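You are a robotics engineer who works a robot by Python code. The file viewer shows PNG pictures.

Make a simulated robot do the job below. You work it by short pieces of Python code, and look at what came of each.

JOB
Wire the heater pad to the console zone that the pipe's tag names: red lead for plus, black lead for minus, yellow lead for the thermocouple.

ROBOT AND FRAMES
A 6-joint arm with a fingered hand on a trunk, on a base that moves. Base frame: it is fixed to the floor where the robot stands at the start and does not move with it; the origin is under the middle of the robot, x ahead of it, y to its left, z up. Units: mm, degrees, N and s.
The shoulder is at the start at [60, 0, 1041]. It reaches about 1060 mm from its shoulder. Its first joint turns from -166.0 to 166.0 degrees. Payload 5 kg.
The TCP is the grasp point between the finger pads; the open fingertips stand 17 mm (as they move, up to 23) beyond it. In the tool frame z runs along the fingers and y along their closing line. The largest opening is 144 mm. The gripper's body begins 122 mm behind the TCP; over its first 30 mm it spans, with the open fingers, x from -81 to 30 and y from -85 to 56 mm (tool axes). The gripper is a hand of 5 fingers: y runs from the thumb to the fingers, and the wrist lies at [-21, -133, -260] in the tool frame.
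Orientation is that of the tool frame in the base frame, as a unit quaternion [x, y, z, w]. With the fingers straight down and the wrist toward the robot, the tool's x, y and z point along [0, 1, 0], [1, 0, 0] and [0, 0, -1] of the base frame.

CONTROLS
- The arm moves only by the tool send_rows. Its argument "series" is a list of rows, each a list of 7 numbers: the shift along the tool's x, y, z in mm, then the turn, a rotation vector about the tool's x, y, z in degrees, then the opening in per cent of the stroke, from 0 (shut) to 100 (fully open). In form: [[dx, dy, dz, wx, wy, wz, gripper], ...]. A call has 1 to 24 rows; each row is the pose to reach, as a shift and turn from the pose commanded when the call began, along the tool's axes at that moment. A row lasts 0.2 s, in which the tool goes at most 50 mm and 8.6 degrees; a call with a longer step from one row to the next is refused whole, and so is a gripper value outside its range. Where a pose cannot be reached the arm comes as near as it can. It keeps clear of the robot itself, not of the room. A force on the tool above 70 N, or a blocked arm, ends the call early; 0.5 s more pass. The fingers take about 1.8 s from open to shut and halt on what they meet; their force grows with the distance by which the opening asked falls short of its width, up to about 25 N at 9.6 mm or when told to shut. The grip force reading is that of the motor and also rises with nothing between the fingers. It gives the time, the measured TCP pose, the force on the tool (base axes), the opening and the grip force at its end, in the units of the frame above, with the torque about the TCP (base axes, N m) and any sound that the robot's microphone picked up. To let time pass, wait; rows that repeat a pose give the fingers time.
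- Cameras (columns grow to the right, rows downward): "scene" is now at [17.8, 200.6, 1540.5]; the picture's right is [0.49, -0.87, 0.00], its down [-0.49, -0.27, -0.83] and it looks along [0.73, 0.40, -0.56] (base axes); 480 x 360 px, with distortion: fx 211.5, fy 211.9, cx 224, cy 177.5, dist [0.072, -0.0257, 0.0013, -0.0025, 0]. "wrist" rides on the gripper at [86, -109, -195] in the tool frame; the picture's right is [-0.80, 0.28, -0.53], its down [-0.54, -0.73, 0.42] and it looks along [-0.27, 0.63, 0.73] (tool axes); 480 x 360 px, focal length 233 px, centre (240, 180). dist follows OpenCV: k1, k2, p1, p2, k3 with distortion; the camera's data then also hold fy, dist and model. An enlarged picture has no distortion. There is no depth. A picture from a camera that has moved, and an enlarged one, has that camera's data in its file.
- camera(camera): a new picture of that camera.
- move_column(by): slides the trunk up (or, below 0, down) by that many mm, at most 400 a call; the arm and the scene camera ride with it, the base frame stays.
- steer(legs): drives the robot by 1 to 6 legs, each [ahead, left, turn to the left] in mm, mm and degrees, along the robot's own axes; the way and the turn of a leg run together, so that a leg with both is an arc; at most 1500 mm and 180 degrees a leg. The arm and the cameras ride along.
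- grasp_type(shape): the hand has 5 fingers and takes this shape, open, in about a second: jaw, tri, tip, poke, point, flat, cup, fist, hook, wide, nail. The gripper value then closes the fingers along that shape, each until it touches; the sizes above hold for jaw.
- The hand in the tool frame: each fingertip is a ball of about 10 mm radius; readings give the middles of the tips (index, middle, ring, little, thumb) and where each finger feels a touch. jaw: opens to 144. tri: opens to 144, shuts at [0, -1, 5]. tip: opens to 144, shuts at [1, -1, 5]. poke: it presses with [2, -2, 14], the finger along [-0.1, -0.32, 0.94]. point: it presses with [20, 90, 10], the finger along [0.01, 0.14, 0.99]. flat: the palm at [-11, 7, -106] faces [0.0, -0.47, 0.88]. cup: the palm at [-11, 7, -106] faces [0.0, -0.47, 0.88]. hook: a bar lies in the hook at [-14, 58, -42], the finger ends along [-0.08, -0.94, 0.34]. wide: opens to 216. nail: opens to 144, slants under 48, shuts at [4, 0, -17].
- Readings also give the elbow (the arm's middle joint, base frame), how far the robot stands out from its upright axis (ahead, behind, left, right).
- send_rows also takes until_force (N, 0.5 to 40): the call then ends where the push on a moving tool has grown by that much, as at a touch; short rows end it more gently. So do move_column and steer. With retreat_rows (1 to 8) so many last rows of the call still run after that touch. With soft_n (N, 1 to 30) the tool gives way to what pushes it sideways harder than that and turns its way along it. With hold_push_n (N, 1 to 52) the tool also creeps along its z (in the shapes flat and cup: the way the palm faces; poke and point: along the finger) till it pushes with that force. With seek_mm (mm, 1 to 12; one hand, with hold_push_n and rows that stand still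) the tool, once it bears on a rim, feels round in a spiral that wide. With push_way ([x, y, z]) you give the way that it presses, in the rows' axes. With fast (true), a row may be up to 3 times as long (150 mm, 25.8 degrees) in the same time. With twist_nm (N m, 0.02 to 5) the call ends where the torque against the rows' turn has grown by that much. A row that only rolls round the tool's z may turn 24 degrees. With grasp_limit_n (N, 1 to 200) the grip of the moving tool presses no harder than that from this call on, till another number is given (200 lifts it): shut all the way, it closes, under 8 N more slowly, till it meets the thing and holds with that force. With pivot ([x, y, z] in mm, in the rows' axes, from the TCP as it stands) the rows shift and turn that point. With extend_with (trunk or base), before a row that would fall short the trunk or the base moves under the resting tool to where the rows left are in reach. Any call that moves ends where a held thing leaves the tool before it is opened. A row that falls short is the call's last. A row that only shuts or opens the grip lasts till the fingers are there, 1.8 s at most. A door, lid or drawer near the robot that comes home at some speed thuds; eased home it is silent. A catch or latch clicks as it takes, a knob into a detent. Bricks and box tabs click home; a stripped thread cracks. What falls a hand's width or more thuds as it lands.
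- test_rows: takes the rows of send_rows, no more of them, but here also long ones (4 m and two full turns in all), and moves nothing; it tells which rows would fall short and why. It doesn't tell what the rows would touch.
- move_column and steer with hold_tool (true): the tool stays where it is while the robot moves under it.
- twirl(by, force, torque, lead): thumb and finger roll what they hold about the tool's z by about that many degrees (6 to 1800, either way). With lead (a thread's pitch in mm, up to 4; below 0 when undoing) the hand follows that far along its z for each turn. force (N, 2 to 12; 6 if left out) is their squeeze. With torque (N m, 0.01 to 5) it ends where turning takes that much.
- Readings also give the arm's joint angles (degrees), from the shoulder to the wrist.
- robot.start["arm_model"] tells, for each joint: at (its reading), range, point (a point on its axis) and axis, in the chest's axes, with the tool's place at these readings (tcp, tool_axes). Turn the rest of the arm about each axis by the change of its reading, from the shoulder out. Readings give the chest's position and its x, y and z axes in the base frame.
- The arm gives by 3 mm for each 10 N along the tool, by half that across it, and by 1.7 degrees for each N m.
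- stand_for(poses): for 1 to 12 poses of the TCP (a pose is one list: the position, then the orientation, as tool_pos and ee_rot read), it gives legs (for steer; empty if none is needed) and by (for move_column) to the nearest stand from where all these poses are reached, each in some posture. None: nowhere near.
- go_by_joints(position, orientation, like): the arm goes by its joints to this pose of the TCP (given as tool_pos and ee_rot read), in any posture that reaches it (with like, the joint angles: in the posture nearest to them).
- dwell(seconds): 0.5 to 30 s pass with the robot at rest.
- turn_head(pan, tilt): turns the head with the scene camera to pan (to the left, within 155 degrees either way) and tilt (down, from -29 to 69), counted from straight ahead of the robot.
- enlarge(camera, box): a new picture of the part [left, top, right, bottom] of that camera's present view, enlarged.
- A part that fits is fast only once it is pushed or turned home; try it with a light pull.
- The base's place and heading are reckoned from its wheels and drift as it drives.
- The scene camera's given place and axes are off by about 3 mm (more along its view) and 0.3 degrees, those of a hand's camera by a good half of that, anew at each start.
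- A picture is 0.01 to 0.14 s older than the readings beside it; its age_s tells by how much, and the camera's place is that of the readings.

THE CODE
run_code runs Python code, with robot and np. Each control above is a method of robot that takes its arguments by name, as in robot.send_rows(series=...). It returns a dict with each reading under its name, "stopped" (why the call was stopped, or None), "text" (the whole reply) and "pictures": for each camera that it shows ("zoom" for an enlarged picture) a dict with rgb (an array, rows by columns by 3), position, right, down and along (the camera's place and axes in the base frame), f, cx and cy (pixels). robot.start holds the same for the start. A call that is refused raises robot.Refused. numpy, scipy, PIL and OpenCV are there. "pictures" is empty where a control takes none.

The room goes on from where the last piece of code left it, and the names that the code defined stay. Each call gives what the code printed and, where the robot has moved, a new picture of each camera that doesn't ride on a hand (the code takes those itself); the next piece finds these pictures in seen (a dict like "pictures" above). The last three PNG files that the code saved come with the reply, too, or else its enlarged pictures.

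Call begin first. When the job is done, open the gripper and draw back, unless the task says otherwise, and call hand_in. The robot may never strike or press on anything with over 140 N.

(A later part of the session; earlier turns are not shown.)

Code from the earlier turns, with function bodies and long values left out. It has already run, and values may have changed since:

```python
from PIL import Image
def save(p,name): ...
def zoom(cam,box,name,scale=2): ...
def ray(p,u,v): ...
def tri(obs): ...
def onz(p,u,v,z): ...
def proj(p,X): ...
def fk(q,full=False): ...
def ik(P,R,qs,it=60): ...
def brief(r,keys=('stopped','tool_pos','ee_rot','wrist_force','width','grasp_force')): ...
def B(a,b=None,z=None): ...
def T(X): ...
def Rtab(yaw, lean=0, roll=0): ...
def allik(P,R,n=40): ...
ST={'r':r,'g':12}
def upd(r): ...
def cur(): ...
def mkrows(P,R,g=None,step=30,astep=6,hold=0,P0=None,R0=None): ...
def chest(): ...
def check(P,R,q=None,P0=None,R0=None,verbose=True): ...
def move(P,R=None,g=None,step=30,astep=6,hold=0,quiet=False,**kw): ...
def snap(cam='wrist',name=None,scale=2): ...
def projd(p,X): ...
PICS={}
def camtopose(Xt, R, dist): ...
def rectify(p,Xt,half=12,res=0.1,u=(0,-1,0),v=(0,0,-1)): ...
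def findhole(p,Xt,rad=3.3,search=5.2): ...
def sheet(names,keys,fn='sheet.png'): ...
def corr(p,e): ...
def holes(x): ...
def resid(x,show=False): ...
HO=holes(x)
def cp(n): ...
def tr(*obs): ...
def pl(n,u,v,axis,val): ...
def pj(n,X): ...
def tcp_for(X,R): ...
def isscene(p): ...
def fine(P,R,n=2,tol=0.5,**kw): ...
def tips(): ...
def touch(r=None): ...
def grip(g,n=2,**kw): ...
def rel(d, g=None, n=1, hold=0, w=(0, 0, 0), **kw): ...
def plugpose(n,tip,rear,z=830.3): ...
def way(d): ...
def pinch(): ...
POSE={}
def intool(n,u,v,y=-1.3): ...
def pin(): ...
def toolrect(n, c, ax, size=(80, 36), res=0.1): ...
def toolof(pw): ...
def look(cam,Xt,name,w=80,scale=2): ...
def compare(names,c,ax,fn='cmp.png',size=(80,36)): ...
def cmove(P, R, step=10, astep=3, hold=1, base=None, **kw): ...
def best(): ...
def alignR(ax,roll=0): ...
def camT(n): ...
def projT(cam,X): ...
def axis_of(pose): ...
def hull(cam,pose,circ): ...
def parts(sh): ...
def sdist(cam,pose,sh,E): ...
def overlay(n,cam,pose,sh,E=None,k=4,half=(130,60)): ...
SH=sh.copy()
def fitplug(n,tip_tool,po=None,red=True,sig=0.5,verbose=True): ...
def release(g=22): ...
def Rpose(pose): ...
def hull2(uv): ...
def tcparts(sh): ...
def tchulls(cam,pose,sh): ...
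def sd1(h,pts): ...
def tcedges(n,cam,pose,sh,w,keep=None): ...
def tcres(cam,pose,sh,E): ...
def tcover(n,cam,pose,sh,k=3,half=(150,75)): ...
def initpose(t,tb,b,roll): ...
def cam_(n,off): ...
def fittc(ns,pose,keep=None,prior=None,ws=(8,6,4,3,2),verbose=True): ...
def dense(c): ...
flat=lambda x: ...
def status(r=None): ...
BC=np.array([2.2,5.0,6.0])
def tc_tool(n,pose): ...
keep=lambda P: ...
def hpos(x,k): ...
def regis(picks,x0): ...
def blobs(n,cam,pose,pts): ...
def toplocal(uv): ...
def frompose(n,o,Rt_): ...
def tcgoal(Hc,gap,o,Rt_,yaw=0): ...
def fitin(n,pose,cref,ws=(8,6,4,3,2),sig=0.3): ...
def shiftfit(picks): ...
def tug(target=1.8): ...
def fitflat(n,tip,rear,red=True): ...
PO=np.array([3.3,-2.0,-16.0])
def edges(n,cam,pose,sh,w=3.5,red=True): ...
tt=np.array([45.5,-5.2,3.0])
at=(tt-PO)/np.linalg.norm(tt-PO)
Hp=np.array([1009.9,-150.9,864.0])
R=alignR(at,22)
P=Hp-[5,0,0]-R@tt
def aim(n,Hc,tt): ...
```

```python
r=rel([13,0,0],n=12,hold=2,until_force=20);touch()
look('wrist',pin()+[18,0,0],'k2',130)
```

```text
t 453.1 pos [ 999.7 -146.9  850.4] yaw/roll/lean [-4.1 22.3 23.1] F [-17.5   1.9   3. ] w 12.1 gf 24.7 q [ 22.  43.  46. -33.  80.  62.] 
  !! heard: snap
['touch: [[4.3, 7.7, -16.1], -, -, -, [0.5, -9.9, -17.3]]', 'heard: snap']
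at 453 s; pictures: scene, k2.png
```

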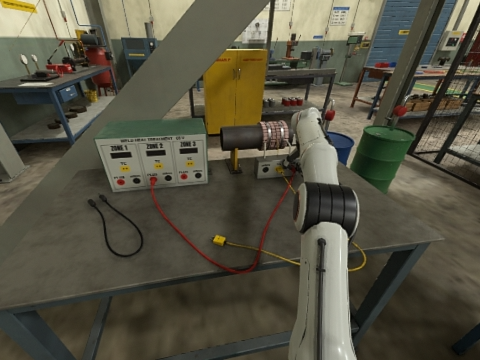

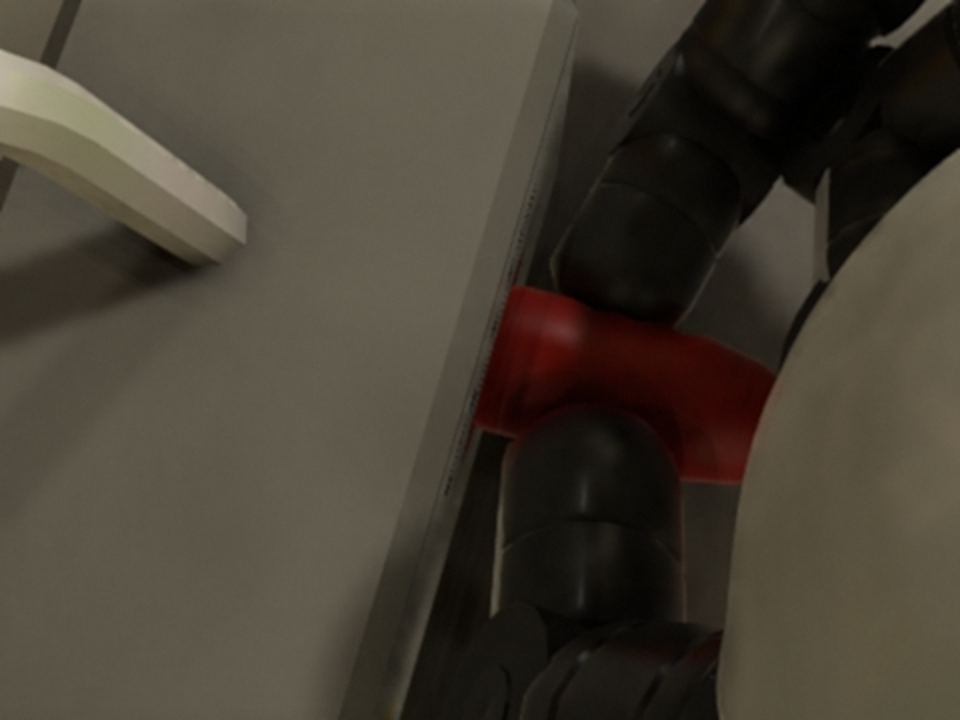

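```python
tug()
release(19)
rel([-10,-11,28],n=5,until_force=5)
rel([-50,0,40],n=4)
look('wrist',HO['pp']-[15,-20,0],'k2',140)
cmove([800,-150,1050],Rtab(0,20),step=25)
look('scene',[800,300,830],'k3',330)
```

```text
t 454.1 pos [ 998.9 -146.9  850.1] yaw/roll/lean [-4.  22.  22.9] F [-7.8  0.8  1.5] w 11.3 gf 25.3 q [ 23.  43.  47. -33.  80.  62.] 
t 455.3 pos [ 995.2 -146.1  849.7] yaw/roll/lean [-4.2 22.1 22.6] F [-0.6 -0.1  1.7] w 11.0 gf 24.2 q [ 23.  42.  48. -33.  80.  62.] 
t 456.4 pos [ 995.  -146.2  849.6] yaw/roll/lean [-4.3 22.1 22.6] F [-3.5  1.2  3.2] w 10.9 gf 24.8 q [ 23.  42.  48. -33.  80.  62.] 
t 457.9 pos [ 995.5 -145.7  849.9] yaw/roll/lean [-3.8 22.  22.5] F [ 5.4 -1.   3.5] w 11.0 gf 24.8 q [ 23.  42.  48. -33.  80.  62.] 
t 458.3 pos [ 995.7 -145.8  850. ] yaw/roll/lean [-3.8 22.  22.7] F [ 5.6 -0.1  3.2] w 11.1 gf 24.8 q [ 23.  42.  48. -33.  80.  62.] 
t 461.4 pos [ 996.6 -146.7  850.1] yaw/roll/lean [-3.8 22.  22.5] F [ 0.3 -0.3  0.4] w 28.3 gf 0.1 q [ 23.  42.  48. -33.  80.  62.] 
[]
t 463.2 pos [ 984.2 -158.1  875.4] yaw/roll/lean [-4.3 22.2 22.6] F [ 0.1 -0.   0. ] w 28.3 gf 0.1 q [ 24.  42.  45. -34.  84.  59.] 
t 464.8 pos [ 933.8 -157.7  917.4] yaw/roll/lean [-4.3 22.2 22.6] F [ 0.2 -0.4  0.1] w 28.3 gf 0.4 q [ 26.  31.  56. -33.  83.  57.] 
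t 467.4 pos [ 799.8 -148.3 1049.4] yaw/roll/lean [ 0.2  0.1 20.2] F [0.5 0.8 0.2] w 28.3 gf 0.0 q [ 22.   5.  77. -52.  80.  56.]
at 467 s; pictures: scene, k2.png, k3.png
```

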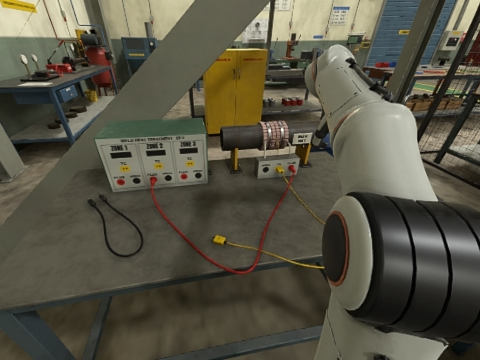

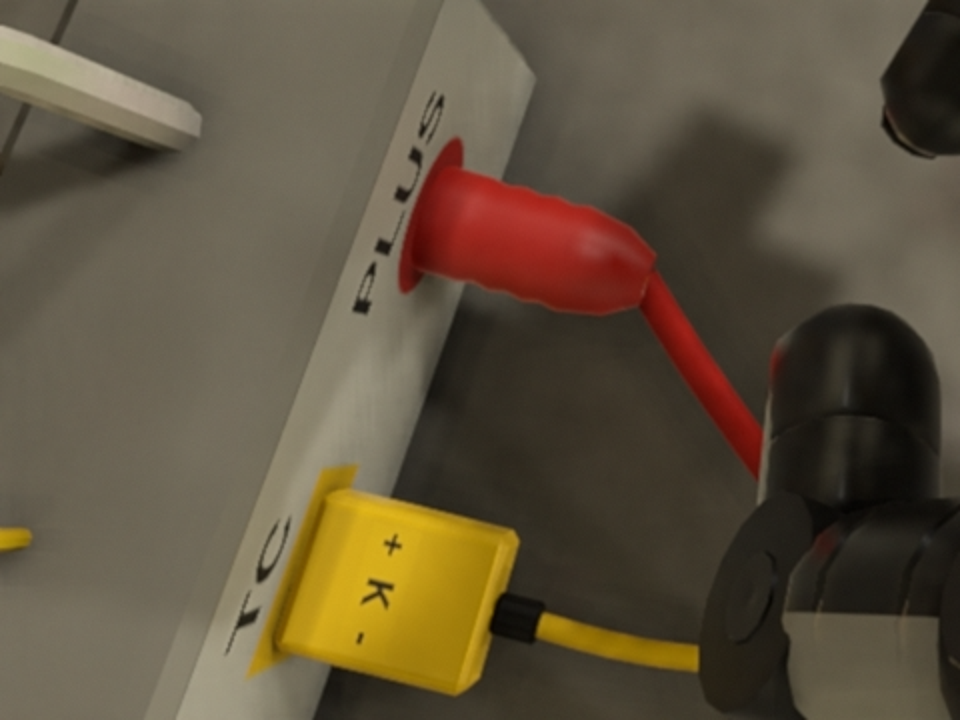

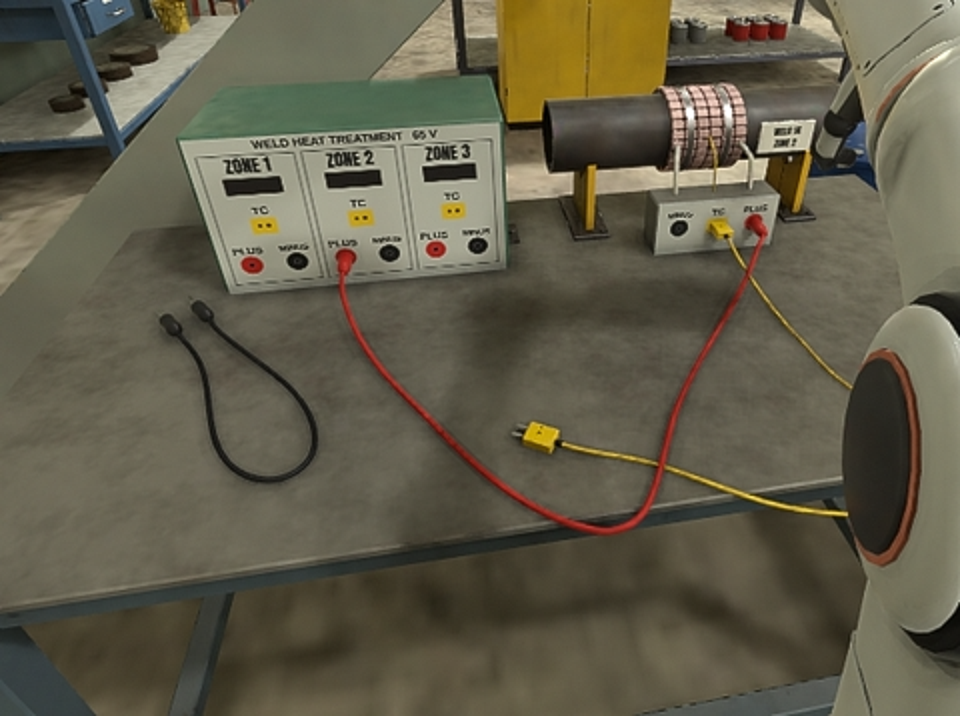

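```python
r=upd(robot.steer(legs=[[0,165,0]]));status();print(T(r['chest position']),r['robot x, y, heading'])
for i,(R,P) in enumerate([(Rtab(40,25),[900,-30,930]),(Rtab(20,25,-10),[900,-50,920])]):
    ok,q=check(P,R)
    if ok:
        cmove(P,R,step=25,astep=5);look('wrist',[1012,-50,865],'q%d'%i,140)
        print(pj('q%d'%i,HO['pm']))
cmove([850,100,980],Rtab(30,20),step=25)
```

```text
t 468.9 pos [ 801.2   19.3 1049.2] yaw/roll/lean [ 0.2 -0.1 20.2] F [ 0.3 -0.1 -0.4] w 28.3 gf 0.1 q [ 22.   5.  77. -52.  80.  56.] 
[195.3 326.7 840.7] [73.6, 372.4, 19.6]
path ok True end q [36.1 20.  75.8  2.6 49.7  1.8] max step 3.9
t 471.1 pos [899.  -29.2 932.8] yaw/roll/lean [39.8  0.3 25.1] F [-1.2  0.8 -0.4] w 28.3 gf 0.1 q [36. 20. 76.  2. 50.  2.] 
[395.8 395.3]
path ok True end q [ 29.1  14.   89.  -35.5  32.7  57.2] max step 3.5
t 472.8 pos [901.4 -47.9 921.2] yaw/roll/lean [ 20.  -10.   24.9] F [0.5 0.5 0.3] w 28.3 gf 0.1 q [ 29.  14.  89. -35.  33.  57.] 
[400.  413.9]
t 474.7 pos [849.4 102.  980.2] yaw/roll/lean [30.  -0.2 20.2] F [ 0.8 -0.1  0.3] w 28.3 gf 0.1 q [ 21.   2.  90. -28.  56.  36.]
at 475 s; pictures: scene, q0.png, q1.png
```

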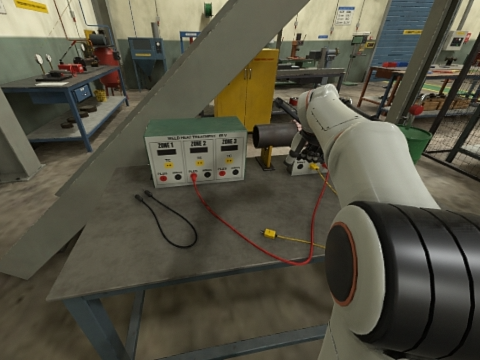

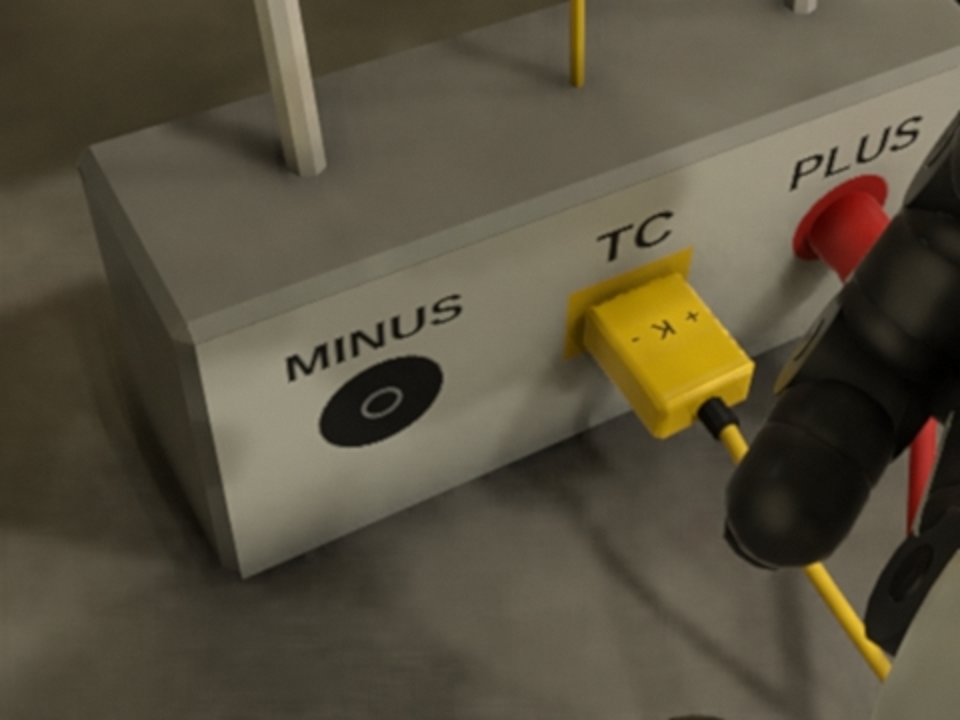

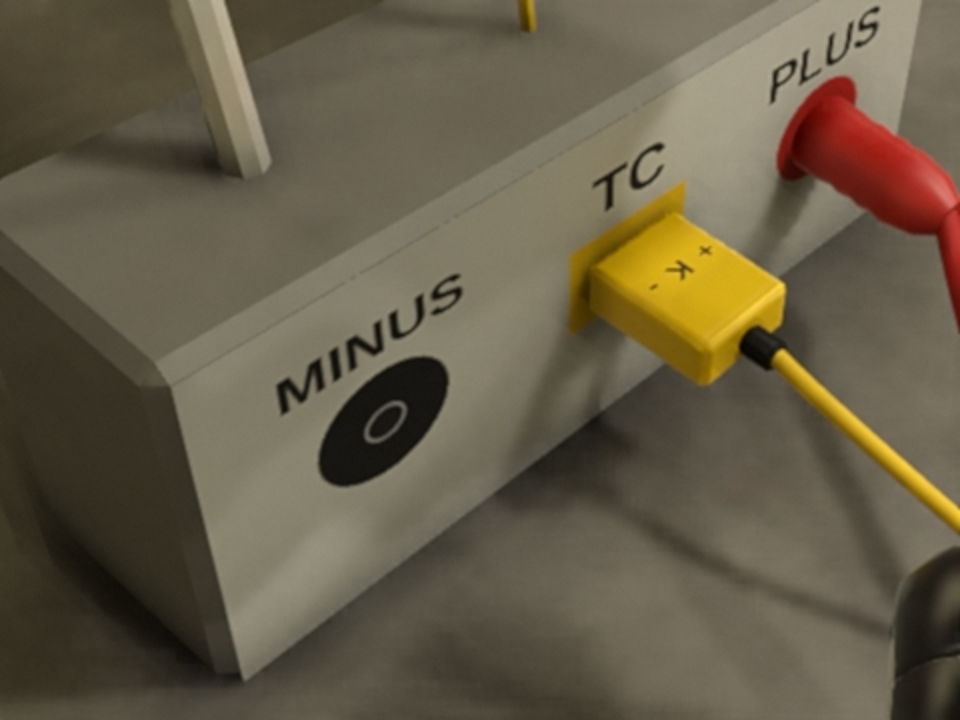

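```python
a=pl('q0',382,402,2,864.3);b=pl('q1',385,422,2,864.3);print(a,b);HO['pm']=(a+b)/2
for i,(R,P) in enumerate([(Rtab(55,15),[880,330,960]),(Rtab(25,25,-10),[890,380,950])]):
    ok,q=check(P,R)
    if ok:
        cmove(P,R,step=25,astep=5);look('wrist',[1012,425,890],'q%d'%(i+2),120)
upd(robot.grasp_type(shape='poke'))
R=Rtab(37,15);P=np.array([900,620,900.]);ok,q=check(P+[-30,0,50],R)
cmove(P+[-30,0,50],R,step=25);cmove(P,R,step=25)
look('wrist',[955,670,830],'k1',130)
```

```text
[1009.9  -28.5  864.3] [1010.5  -28.7  864.3]
path ok True end q [ -1.1   2.4  91.3 -29.6  57.1  31.6] max step 1.3
t 477.5 pos [879.8 330.5 962.5] yaw/roll/lean [55.  -0.1 15.1] F [ 0.6  0.6 -0.4] w 28.3 gf 0.0 q [ -1.   2.  91. -29.  57.  31.] 
path ok True end q [-19.    3.7  97.6 -71.7  68.7  92.4] max step 3.8
t 480.1 pos [889.9 381.8 951.3] yaw/roll/lean [24.9 -9.6 24.8] F [-0.3 -0.1 -1.1] w 28.3 gf 0.1 q [-19.   4.  97. -71.  69.  92.] 
path ok True end q [-36.9  22.4  67.2 -65.9  93.6  70.7] max step 2.2
t 484.4 pos [867.4 620.1 946.8] yaw/roll/lean [37.1 -0.4 15. ] F [-0.4 -0.7 -0.1] w 0.0 gf 0.1 q [-37.  22.  68. -66.  93.  71.] 
t 485.5 pos [901.1 621.  900.6] yaw/roll/lean [37.2  0.1 15.2] F [-0.1  0.4 -0.3] w 0.0 gf 0.1 q [-35.  26.  68. -64.  87.  75.]
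at 485 s; pictures: scene, q2.png, q3.png, k1.png
```

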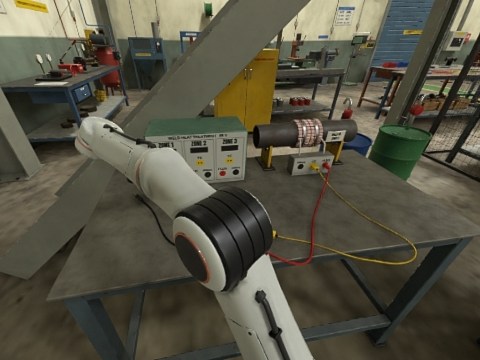

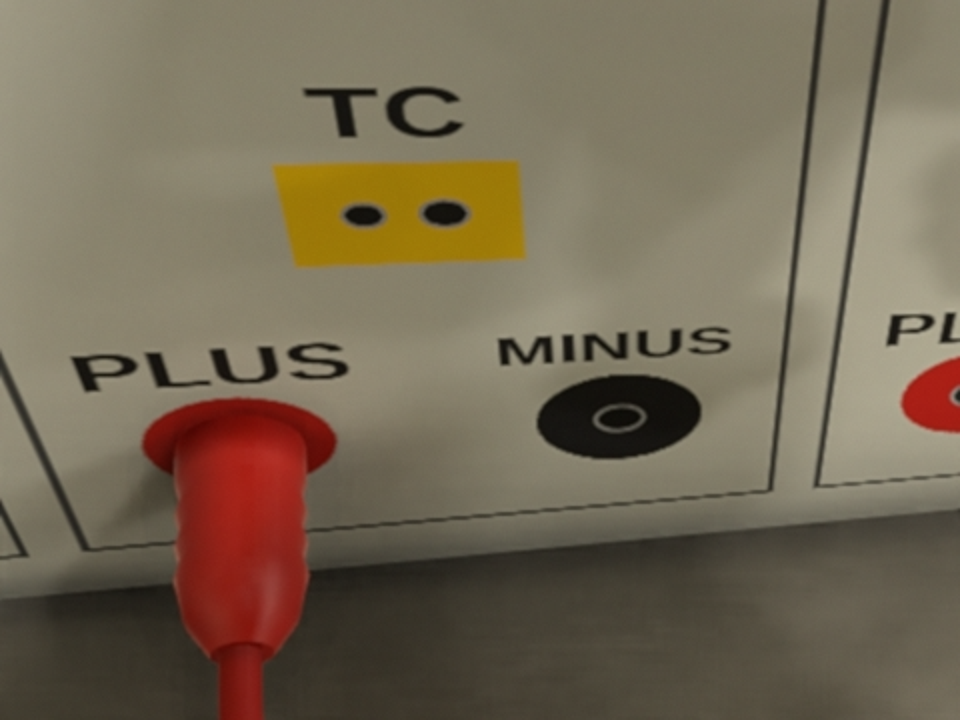

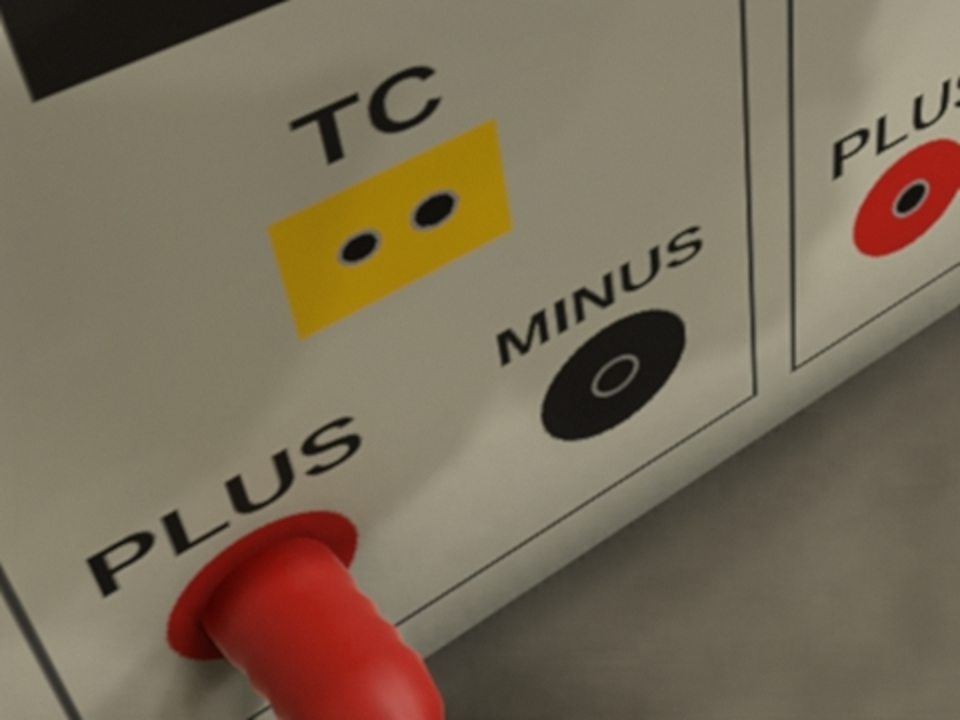

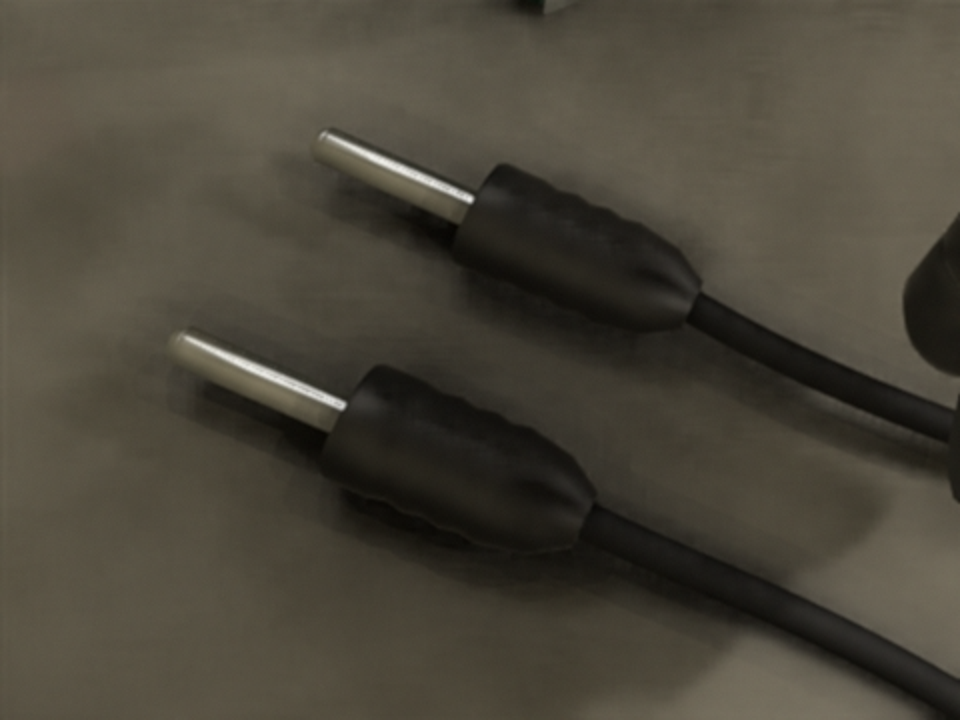

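```python
XC=regis([('q2','ctl',363,215),('q2','ctr',445,213),('q2','cm',620,417),('q3','ctl',359,247),('q3','ctr',435,209),('q3','cm',615,375)],np.array([1011.,431,864.3,-0.1]))
for k in ('cm','ctl','ctr'): HO[k]=hpos(XC,k)
k1,e1,y1=plugpose('k1',(314,140),(696,306),830);k2,e2,y2=plugpose('k1',(173,340),(590,524),830)
mid=(k1-52*e1+k2-52*e2)/2;mid[2]=831.5
R=Rtab(y2,10,-10);lf=np.array([-e2[1],e2[0],0])
ok,q=check(mid-R@BC,R);check(mid+55*lf-R@BC,R)
cmove(mid+[0,0,35]-R@BC,R,step=20);cmove(mid+[0,0,20]-R@BC,R)
r=cmove(mid-R@BC,R,step=2,until_force=2.5)
look('wrist',mid,'k2',130)
r=rel(55*lf,n=14,until_force=3,hold=1)
look('wrist',mid+30*lf,'k3',200)
```

```text
[1012.6  431.5  864.2   -0.3] cost 1.0 [[-0.2, 0.2, -0.2], [0.0, -0.2, 0.2]]
tip [1000.8  675.8  830. ] rear [944.8 633.7 830. ] len 70.1 yaw 36.9
tip [977.4 707.2 830. ] rear [920.6 665.7 830. ] len 70.3 yaw 36.1
path ok True end q [-39.7  44.5  51.6 -77.6  96.6  73.7] max step 1.2
path ok True end q [-44.3  45.9  49.2 -79.8 101.9  73.7] max step 1.5
t 487.4 pos [939.3 663.2 871.7] yaw/roll/lean [36.1 -9.8 10.4] F [ 0.1 -0.3 -0.4] w 0.0 gf 0.1 q [-40.  44.  48. -78. 100.  69.] 
t 488.2 pos [940.3 664.4 859.1] yaw/roll/lean [ 36.1 -10.   10.1] F [-1.2 -0.2 -0.2] w 0.0 gf 0.1 q [-40.  44.  49. -79.  99.  70.] 
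t 491.0 pos [939.7 665.2 836.6] yaw/roll/lean [ 36.2 -10.2   9.9] F [-0.  -0.4  0. ] w 0.0 gf 0.0 q [-40.  44.  52. -78.  96.  74.] 
t 494.3 pos [906.9 707.9 836.2] yaw/roll/lean [ 36.2 -10.2   9.9] F [ 0.3 -0.3  0.1] w 0.0 gf 0.1 q [-44.  45.  50. -80. 102.  74.]
at 494 s; pictures: scene, k2.png, k3.png
```

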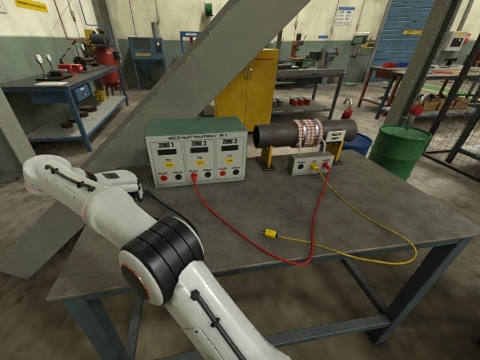

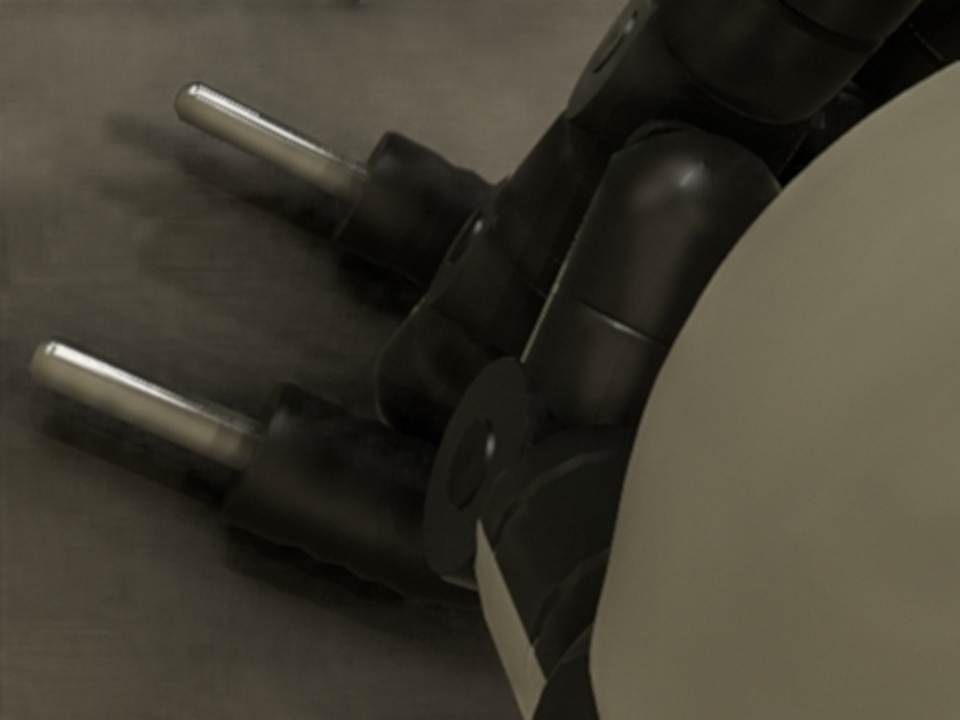

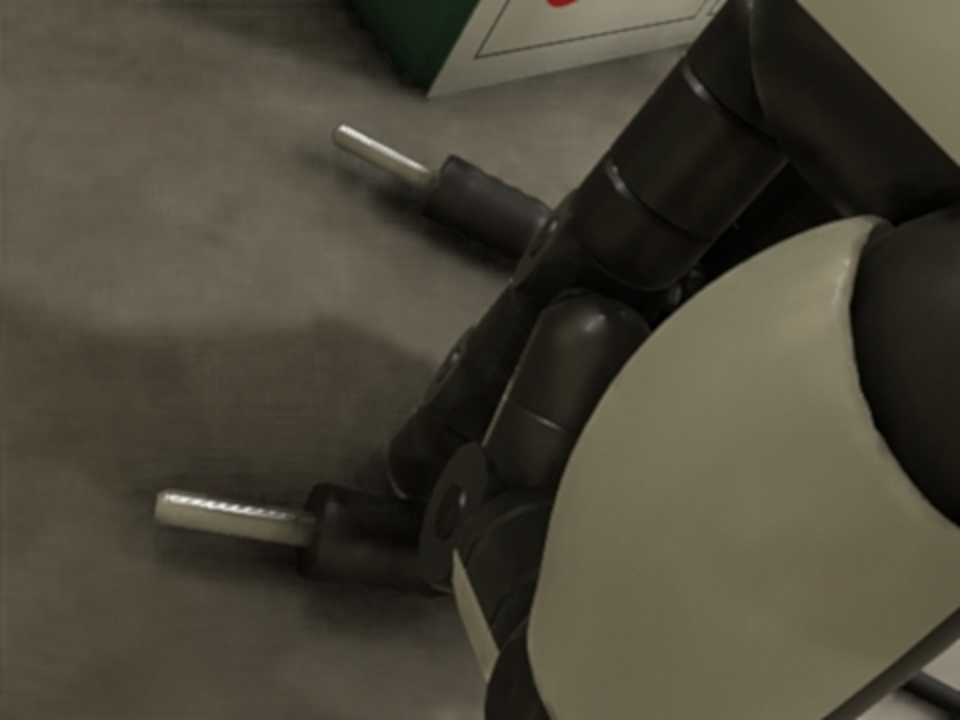

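```python
rel([-10,-5,60],n=4)
cmove([880,630,910],Rtab(37,25),step=20)
upd(robot.grasp_type(shape='nail'));grip(21,8)
cmove([910,610,870],Rtab(37,25),step=20)
look('wrist',[945,680,830],'k1',160)
```

```text
t 495.6 pos [895.9 701.8 896.2] yaw/roll/lean [ 36.2 -10.2   9.9] F [-0.2 -0.6  0. ] w 0.0 gf 0.1 q [-45.  43.  45. -83. 108.  66.] 
t 497.4 pos [881.4 633.6 909.2] yaw/roll/lean [37.2  0.1 24.9] F [-0.6 -0.4 -0.7] w 0.0 gf 0.1 q [-37.  17.  82. -63.  74.  92.] 
t 502.4 pos [881.4 633.4 909.2] yaw/roll/lean [37.2  0.2 24.9] F [-0.  0. -0.] w 29.7 gf 0.0 q [-37.  17.  82. -63.  74.  92.] 
[2.0, 25.0, -15.7] [2.8, -26.0, -18.2]
[]
t 503.5 pos [910.4 609.7 871.5] yaw/roll/lean [37.2  0.2 24.9] F [ 0.1 -0.6 -0.5] w 29.7 gf 0.0 q [-33.  20.  84. -62.  67.  94.]
at 504 s; pictures: scene, k1.png
```

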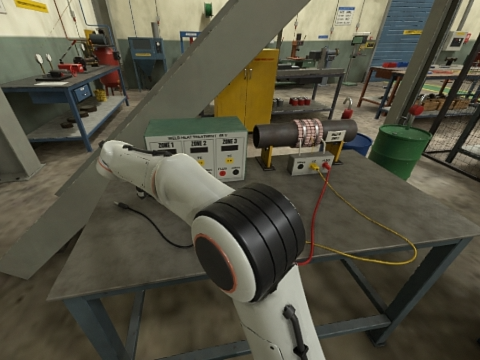

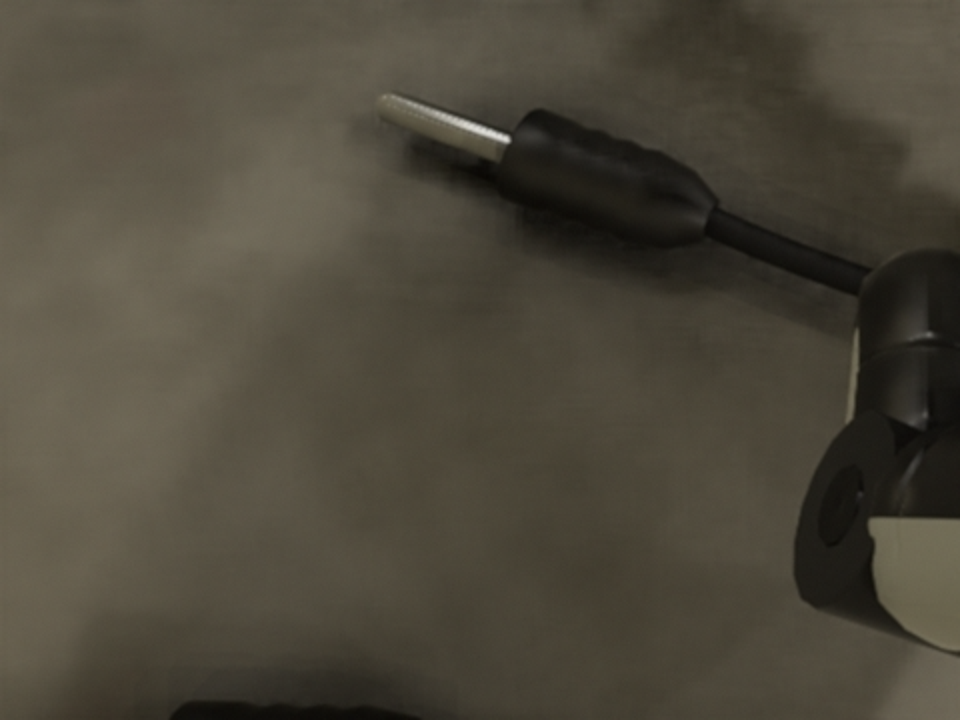

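```python
import inspect
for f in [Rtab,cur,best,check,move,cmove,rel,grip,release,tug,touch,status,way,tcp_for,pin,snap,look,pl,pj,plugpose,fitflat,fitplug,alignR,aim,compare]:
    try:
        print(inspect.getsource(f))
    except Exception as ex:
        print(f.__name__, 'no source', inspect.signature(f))
print(HO, PO, ST.keys())
status()
snap('wrist','k1'); snap('scene','s_k1')
```

```text
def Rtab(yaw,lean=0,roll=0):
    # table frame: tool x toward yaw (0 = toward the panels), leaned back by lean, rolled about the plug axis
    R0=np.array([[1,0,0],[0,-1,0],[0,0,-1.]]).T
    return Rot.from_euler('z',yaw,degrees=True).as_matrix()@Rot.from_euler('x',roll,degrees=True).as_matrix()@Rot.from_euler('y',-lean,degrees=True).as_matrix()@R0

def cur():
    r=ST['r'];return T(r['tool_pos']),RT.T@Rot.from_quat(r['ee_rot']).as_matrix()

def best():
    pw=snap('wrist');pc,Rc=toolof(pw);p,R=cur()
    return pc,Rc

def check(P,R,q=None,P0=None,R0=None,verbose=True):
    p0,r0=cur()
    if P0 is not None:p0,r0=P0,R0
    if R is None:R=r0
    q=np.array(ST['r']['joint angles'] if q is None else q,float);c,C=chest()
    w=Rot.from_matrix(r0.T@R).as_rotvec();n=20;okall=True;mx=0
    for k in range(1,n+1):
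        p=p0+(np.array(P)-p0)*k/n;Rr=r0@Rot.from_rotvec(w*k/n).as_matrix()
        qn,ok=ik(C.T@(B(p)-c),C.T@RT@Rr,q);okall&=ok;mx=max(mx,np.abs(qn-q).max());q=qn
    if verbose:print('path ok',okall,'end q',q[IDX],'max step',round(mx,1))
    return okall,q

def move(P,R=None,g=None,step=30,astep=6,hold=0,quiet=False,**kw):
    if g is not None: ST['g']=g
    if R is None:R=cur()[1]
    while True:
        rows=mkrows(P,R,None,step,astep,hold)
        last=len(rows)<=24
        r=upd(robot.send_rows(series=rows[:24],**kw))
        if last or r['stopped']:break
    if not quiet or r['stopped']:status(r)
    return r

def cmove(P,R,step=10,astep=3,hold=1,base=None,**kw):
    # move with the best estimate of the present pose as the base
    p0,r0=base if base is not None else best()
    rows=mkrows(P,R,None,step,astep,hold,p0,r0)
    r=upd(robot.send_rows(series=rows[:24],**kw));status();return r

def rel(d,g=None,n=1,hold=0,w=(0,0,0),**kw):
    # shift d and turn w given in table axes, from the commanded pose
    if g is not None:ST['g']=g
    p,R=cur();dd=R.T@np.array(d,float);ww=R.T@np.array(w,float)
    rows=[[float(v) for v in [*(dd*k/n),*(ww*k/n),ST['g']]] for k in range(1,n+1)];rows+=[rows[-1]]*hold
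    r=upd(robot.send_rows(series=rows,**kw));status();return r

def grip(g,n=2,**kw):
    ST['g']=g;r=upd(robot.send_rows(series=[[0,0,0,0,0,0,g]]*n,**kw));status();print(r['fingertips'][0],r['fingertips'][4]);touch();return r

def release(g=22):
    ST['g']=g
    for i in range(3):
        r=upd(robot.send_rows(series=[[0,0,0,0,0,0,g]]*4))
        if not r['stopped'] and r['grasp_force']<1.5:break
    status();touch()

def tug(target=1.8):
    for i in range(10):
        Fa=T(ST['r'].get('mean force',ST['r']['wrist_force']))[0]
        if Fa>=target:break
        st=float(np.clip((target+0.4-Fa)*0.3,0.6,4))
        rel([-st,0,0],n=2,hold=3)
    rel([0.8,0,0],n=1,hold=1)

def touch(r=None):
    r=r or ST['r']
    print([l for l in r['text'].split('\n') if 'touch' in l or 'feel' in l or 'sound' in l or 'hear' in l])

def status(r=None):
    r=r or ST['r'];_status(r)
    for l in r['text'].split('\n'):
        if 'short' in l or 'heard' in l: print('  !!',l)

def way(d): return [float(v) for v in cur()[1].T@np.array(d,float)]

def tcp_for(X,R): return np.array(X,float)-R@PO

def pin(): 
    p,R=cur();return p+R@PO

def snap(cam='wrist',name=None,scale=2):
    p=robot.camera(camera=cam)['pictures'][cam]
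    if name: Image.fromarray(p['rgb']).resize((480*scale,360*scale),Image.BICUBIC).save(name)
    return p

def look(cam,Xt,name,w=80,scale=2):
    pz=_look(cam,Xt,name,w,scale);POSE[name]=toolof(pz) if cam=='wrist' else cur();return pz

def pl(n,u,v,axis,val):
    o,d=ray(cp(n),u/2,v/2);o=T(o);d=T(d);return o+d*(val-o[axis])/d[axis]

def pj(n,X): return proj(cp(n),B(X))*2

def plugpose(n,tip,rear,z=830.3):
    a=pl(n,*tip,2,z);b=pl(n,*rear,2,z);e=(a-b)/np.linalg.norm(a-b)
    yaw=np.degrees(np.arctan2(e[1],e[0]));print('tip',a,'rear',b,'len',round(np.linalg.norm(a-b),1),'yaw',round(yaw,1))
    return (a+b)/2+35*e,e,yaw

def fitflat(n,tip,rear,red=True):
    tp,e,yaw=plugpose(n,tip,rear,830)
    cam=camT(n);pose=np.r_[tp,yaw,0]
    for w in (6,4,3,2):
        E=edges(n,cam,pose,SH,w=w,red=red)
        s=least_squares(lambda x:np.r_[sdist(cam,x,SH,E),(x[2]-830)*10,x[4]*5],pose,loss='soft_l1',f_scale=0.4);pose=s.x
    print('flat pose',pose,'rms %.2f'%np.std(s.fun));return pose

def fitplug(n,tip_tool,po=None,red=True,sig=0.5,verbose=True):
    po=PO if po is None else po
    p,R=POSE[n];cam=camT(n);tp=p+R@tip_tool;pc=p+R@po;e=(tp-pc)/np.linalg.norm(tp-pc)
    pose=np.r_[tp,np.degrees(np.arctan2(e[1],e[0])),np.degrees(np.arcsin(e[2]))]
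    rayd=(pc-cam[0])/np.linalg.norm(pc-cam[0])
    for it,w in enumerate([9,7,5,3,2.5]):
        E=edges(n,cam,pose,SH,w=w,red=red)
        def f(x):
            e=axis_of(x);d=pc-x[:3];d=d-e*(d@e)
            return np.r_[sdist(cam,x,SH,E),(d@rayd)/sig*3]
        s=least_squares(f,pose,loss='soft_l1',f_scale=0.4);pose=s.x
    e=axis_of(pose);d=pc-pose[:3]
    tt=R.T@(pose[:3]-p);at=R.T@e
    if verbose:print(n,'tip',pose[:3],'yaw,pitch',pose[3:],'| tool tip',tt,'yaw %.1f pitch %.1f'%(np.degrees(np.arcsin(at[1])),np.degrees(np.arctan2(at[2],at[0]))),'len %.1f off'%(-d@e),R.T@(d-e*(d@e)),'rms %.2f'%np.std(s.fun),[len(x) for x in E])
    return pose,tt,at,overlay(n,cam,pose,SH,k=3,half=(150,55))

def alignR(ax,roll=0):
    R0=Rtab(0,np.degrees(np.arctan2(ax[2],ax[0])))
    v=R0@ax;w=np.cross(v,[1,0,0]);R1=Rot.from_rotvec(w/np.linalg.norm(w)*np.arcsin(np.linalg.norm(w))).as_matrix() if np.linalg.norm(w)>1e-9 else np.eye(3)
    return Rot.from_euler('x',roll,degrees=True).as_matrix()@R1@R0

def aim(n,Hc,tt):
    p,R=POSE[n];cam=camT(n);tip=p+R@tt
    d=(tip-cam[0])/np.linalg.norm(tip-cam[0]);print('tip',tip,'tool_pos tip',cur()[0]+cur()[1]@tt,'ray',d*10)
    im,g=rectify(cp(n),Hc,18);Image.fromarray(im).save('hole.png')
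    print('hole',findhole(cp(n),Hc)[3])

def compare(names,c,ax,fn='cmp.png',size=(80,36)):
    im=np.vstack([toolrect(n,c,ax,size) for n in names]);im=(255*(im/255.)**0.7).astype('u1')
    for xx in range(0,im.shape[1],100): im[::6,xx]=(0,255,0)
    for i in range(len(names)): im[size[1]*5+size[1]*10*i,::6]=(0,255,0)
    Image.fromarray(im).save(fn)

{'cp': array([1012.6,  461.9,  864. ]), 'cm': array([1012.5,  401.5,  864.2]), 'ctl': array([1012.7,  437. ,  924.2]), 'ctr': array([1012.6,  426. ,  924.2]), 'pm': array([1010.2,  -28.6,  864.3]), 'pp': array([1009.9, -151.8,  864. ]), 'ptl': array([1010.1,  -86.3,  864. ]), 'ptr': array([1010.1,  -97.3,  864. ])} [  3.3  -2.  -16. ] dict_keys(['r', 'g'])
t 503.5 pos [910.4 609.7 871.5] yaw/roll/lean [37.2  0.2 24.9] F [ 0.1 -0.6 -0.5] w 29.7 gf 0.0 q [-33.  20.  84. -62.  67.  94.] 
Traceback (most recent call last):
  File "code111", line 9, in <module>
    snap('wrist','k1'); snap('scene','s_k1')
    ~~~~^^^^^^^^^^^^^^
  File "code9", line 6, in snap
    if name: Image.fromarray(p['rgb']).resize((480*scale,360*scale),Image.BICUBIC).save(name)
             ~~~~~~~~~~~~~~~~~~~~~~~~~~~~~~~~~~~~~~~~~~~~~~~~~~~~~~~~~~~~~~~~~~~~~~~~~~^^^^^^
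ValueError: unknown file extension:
at 504 s; pictures: none, as the robot has not moved
```

```python
snap('wrist','w.png'); snap('scene','s.png')
```

```text
at 504 s; pictures: w.png, s.png
```

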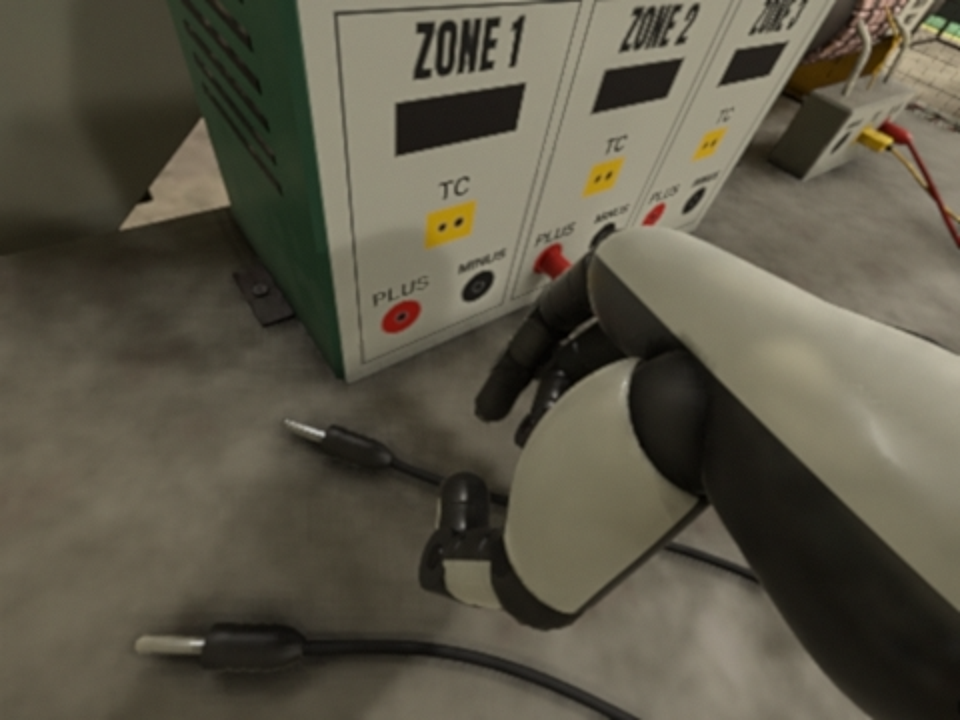

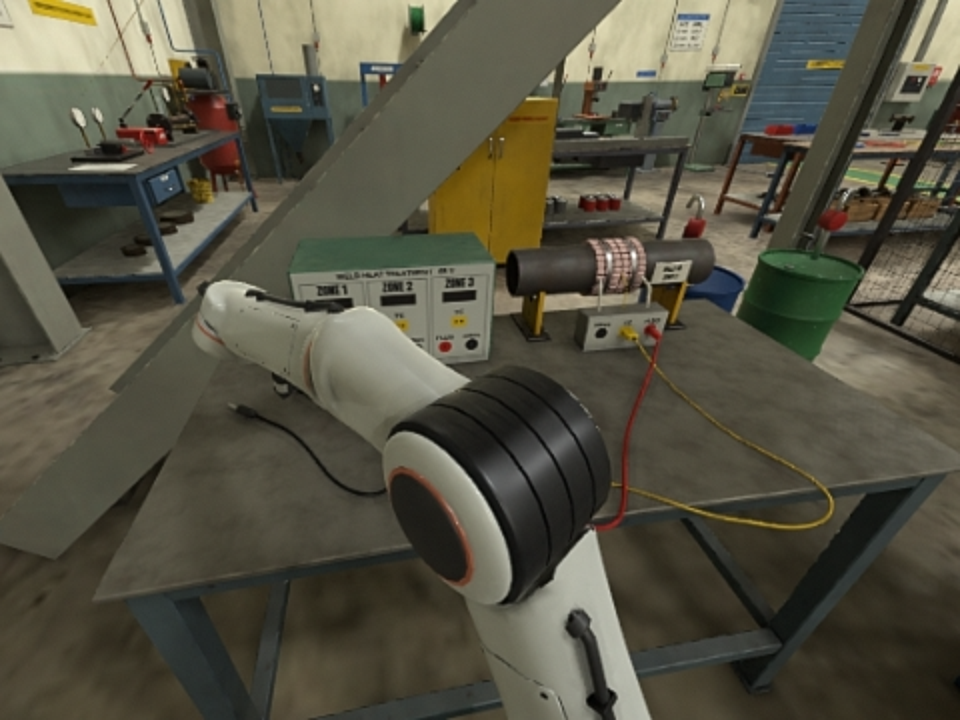

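```python
look('wrist',[975,655,830],'k1',w=100)
pose=fitflat('k1',(377,104),(713,220),red=False) if False else None
print(pj('k1',[1001,676,830]),pj('k1',[945,634,830]))
```

```text
[209.3 267.6] [741.5 457.4]
at 504 s; pictures: k1.png
```

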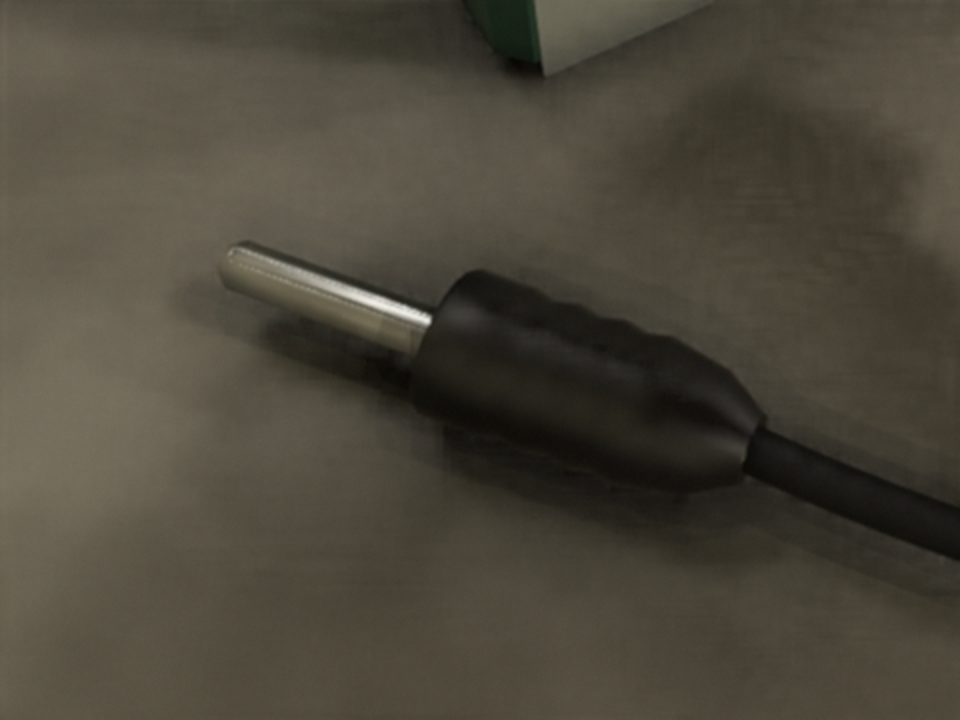

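```python
pose=fitflat('k1',(220,263),(755,450),red=False)
Image.fromarray(overlay('k1',camT('k1'),pose,SH,k=3,half=(150,55))).save('o.png')
print('corner',pl('k1',545,75,2,820))
PICS['w']=snap('wrist');POSE['w']=toolof(PICS['w'])
print(ST['r']['fingertips'])
p,R=POSE['w']
def toolray(n,u,v,x):
    o,d=ray(cp(n),u/2,v/2);o=T(o);d=T(d);p,R=POSE[n];o=R.T@(o-p);d=R.T@d
    return o+d*(x-o[0])/d[0]
for uv in [(476,405),(510,345),(538,298),(595,252),(620,230),(660,226)]:
    print(uv,[toolray('w',*uv,x).round(0) for x in (10,20)])
```

```text
tip [1001.   674.7  830. ] rear [945.  632.2 830. ] len 70.3 yaw 37.2
flat pose [1000.9  674.   830.    37.7    2. ] rms 0.91
corner [1013.3  626.4  820. ]
[[2.0, 25.0, -15.7], [-12.5, -6.3, -67.3], [-34.8, -10.1, -78.5], [-51.7, -11.1, -87.7], [2.8, -26.0, -18.2]]
(476, 405) [array([ 10.,  22., -11.]), array([ 20.,   4., -36.])]
(510, 345) [array([ 10.,  55., -27.]), array([ 20.,  33., -49.])]
(538, 298) [array([ 10.,  82., -42.]), array([ 20.,  56., -62.])]
(595, 252) [array([ 10.,  80., -85.]), array([  20.,   54., -100.])]
(620, 230) [array([  10.,   81., -100.]), array([  20.,   55., -113.])]
(660, 226) [array([  10.,   58., -124.]), array([  20.,   35., -133.])]
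at 504 s; pictures: o.png
```

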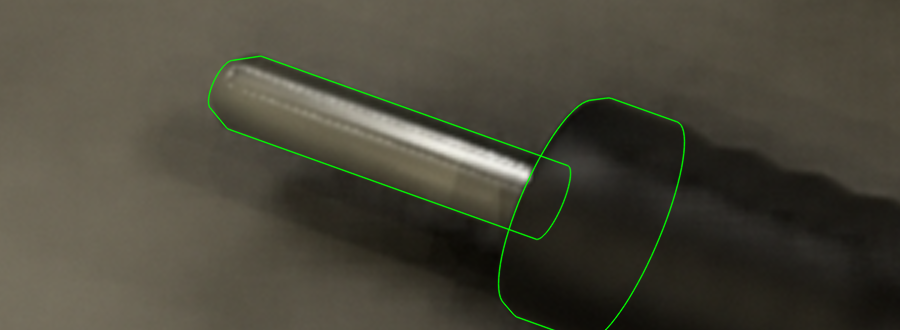

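```python
PO=np.array([3.3,-1,-16.])
tip=np.array([1001,674.5,830]);yw=37.2;e=np.array([np.cos(np.radians(yw)),np.sin(np.radians(yw)),0])
X=tip-47.5*e;R=Rtab(34.5,25);print(X)
P=tcp_for(X+[0,0,35],R);check(P,R)
cmove(P,R,step=10,until_force=3)
cmove(tcp_for(X+[0,0,16],R),R,step=5,until_force=2.5)
look('wrist',X+15*e,'k1b',w=120)
p,Rr=POSE['k1b'];print('pinch',p+Rr@PO,pin())
print(pj('k1b',tip),pj('k1b',tip-70*e))
```

```text
[963.2 645.8 830. ]
path ok True end q [-34.   33.7  67.1 -63.   72.8  92.8] max step 1.1
t 506.8 pos [967.8 646.4 851.3] yaw/roll/lean [34.6  0.2 25.2] F [0.3 0.3 0.3] w 29.7 gf 0.0 q [-34.  33.  68. -63.  72.  93.] 
t 508.1 pos [967.1 648.1 829.6] yaw/roll/lean [34.7  0.1 25.3] F [-0.2  0.3 -0.7] w 29.7 gf 0.1 q [-34.  34.  70. -63.  70.  96.] 
pinch [963.  644.9 845. ] [963.4 646.7 845.5]
[218.2 273. ] [755.9 431.9]
at 508 s; pictures: scene, k1b.png
```

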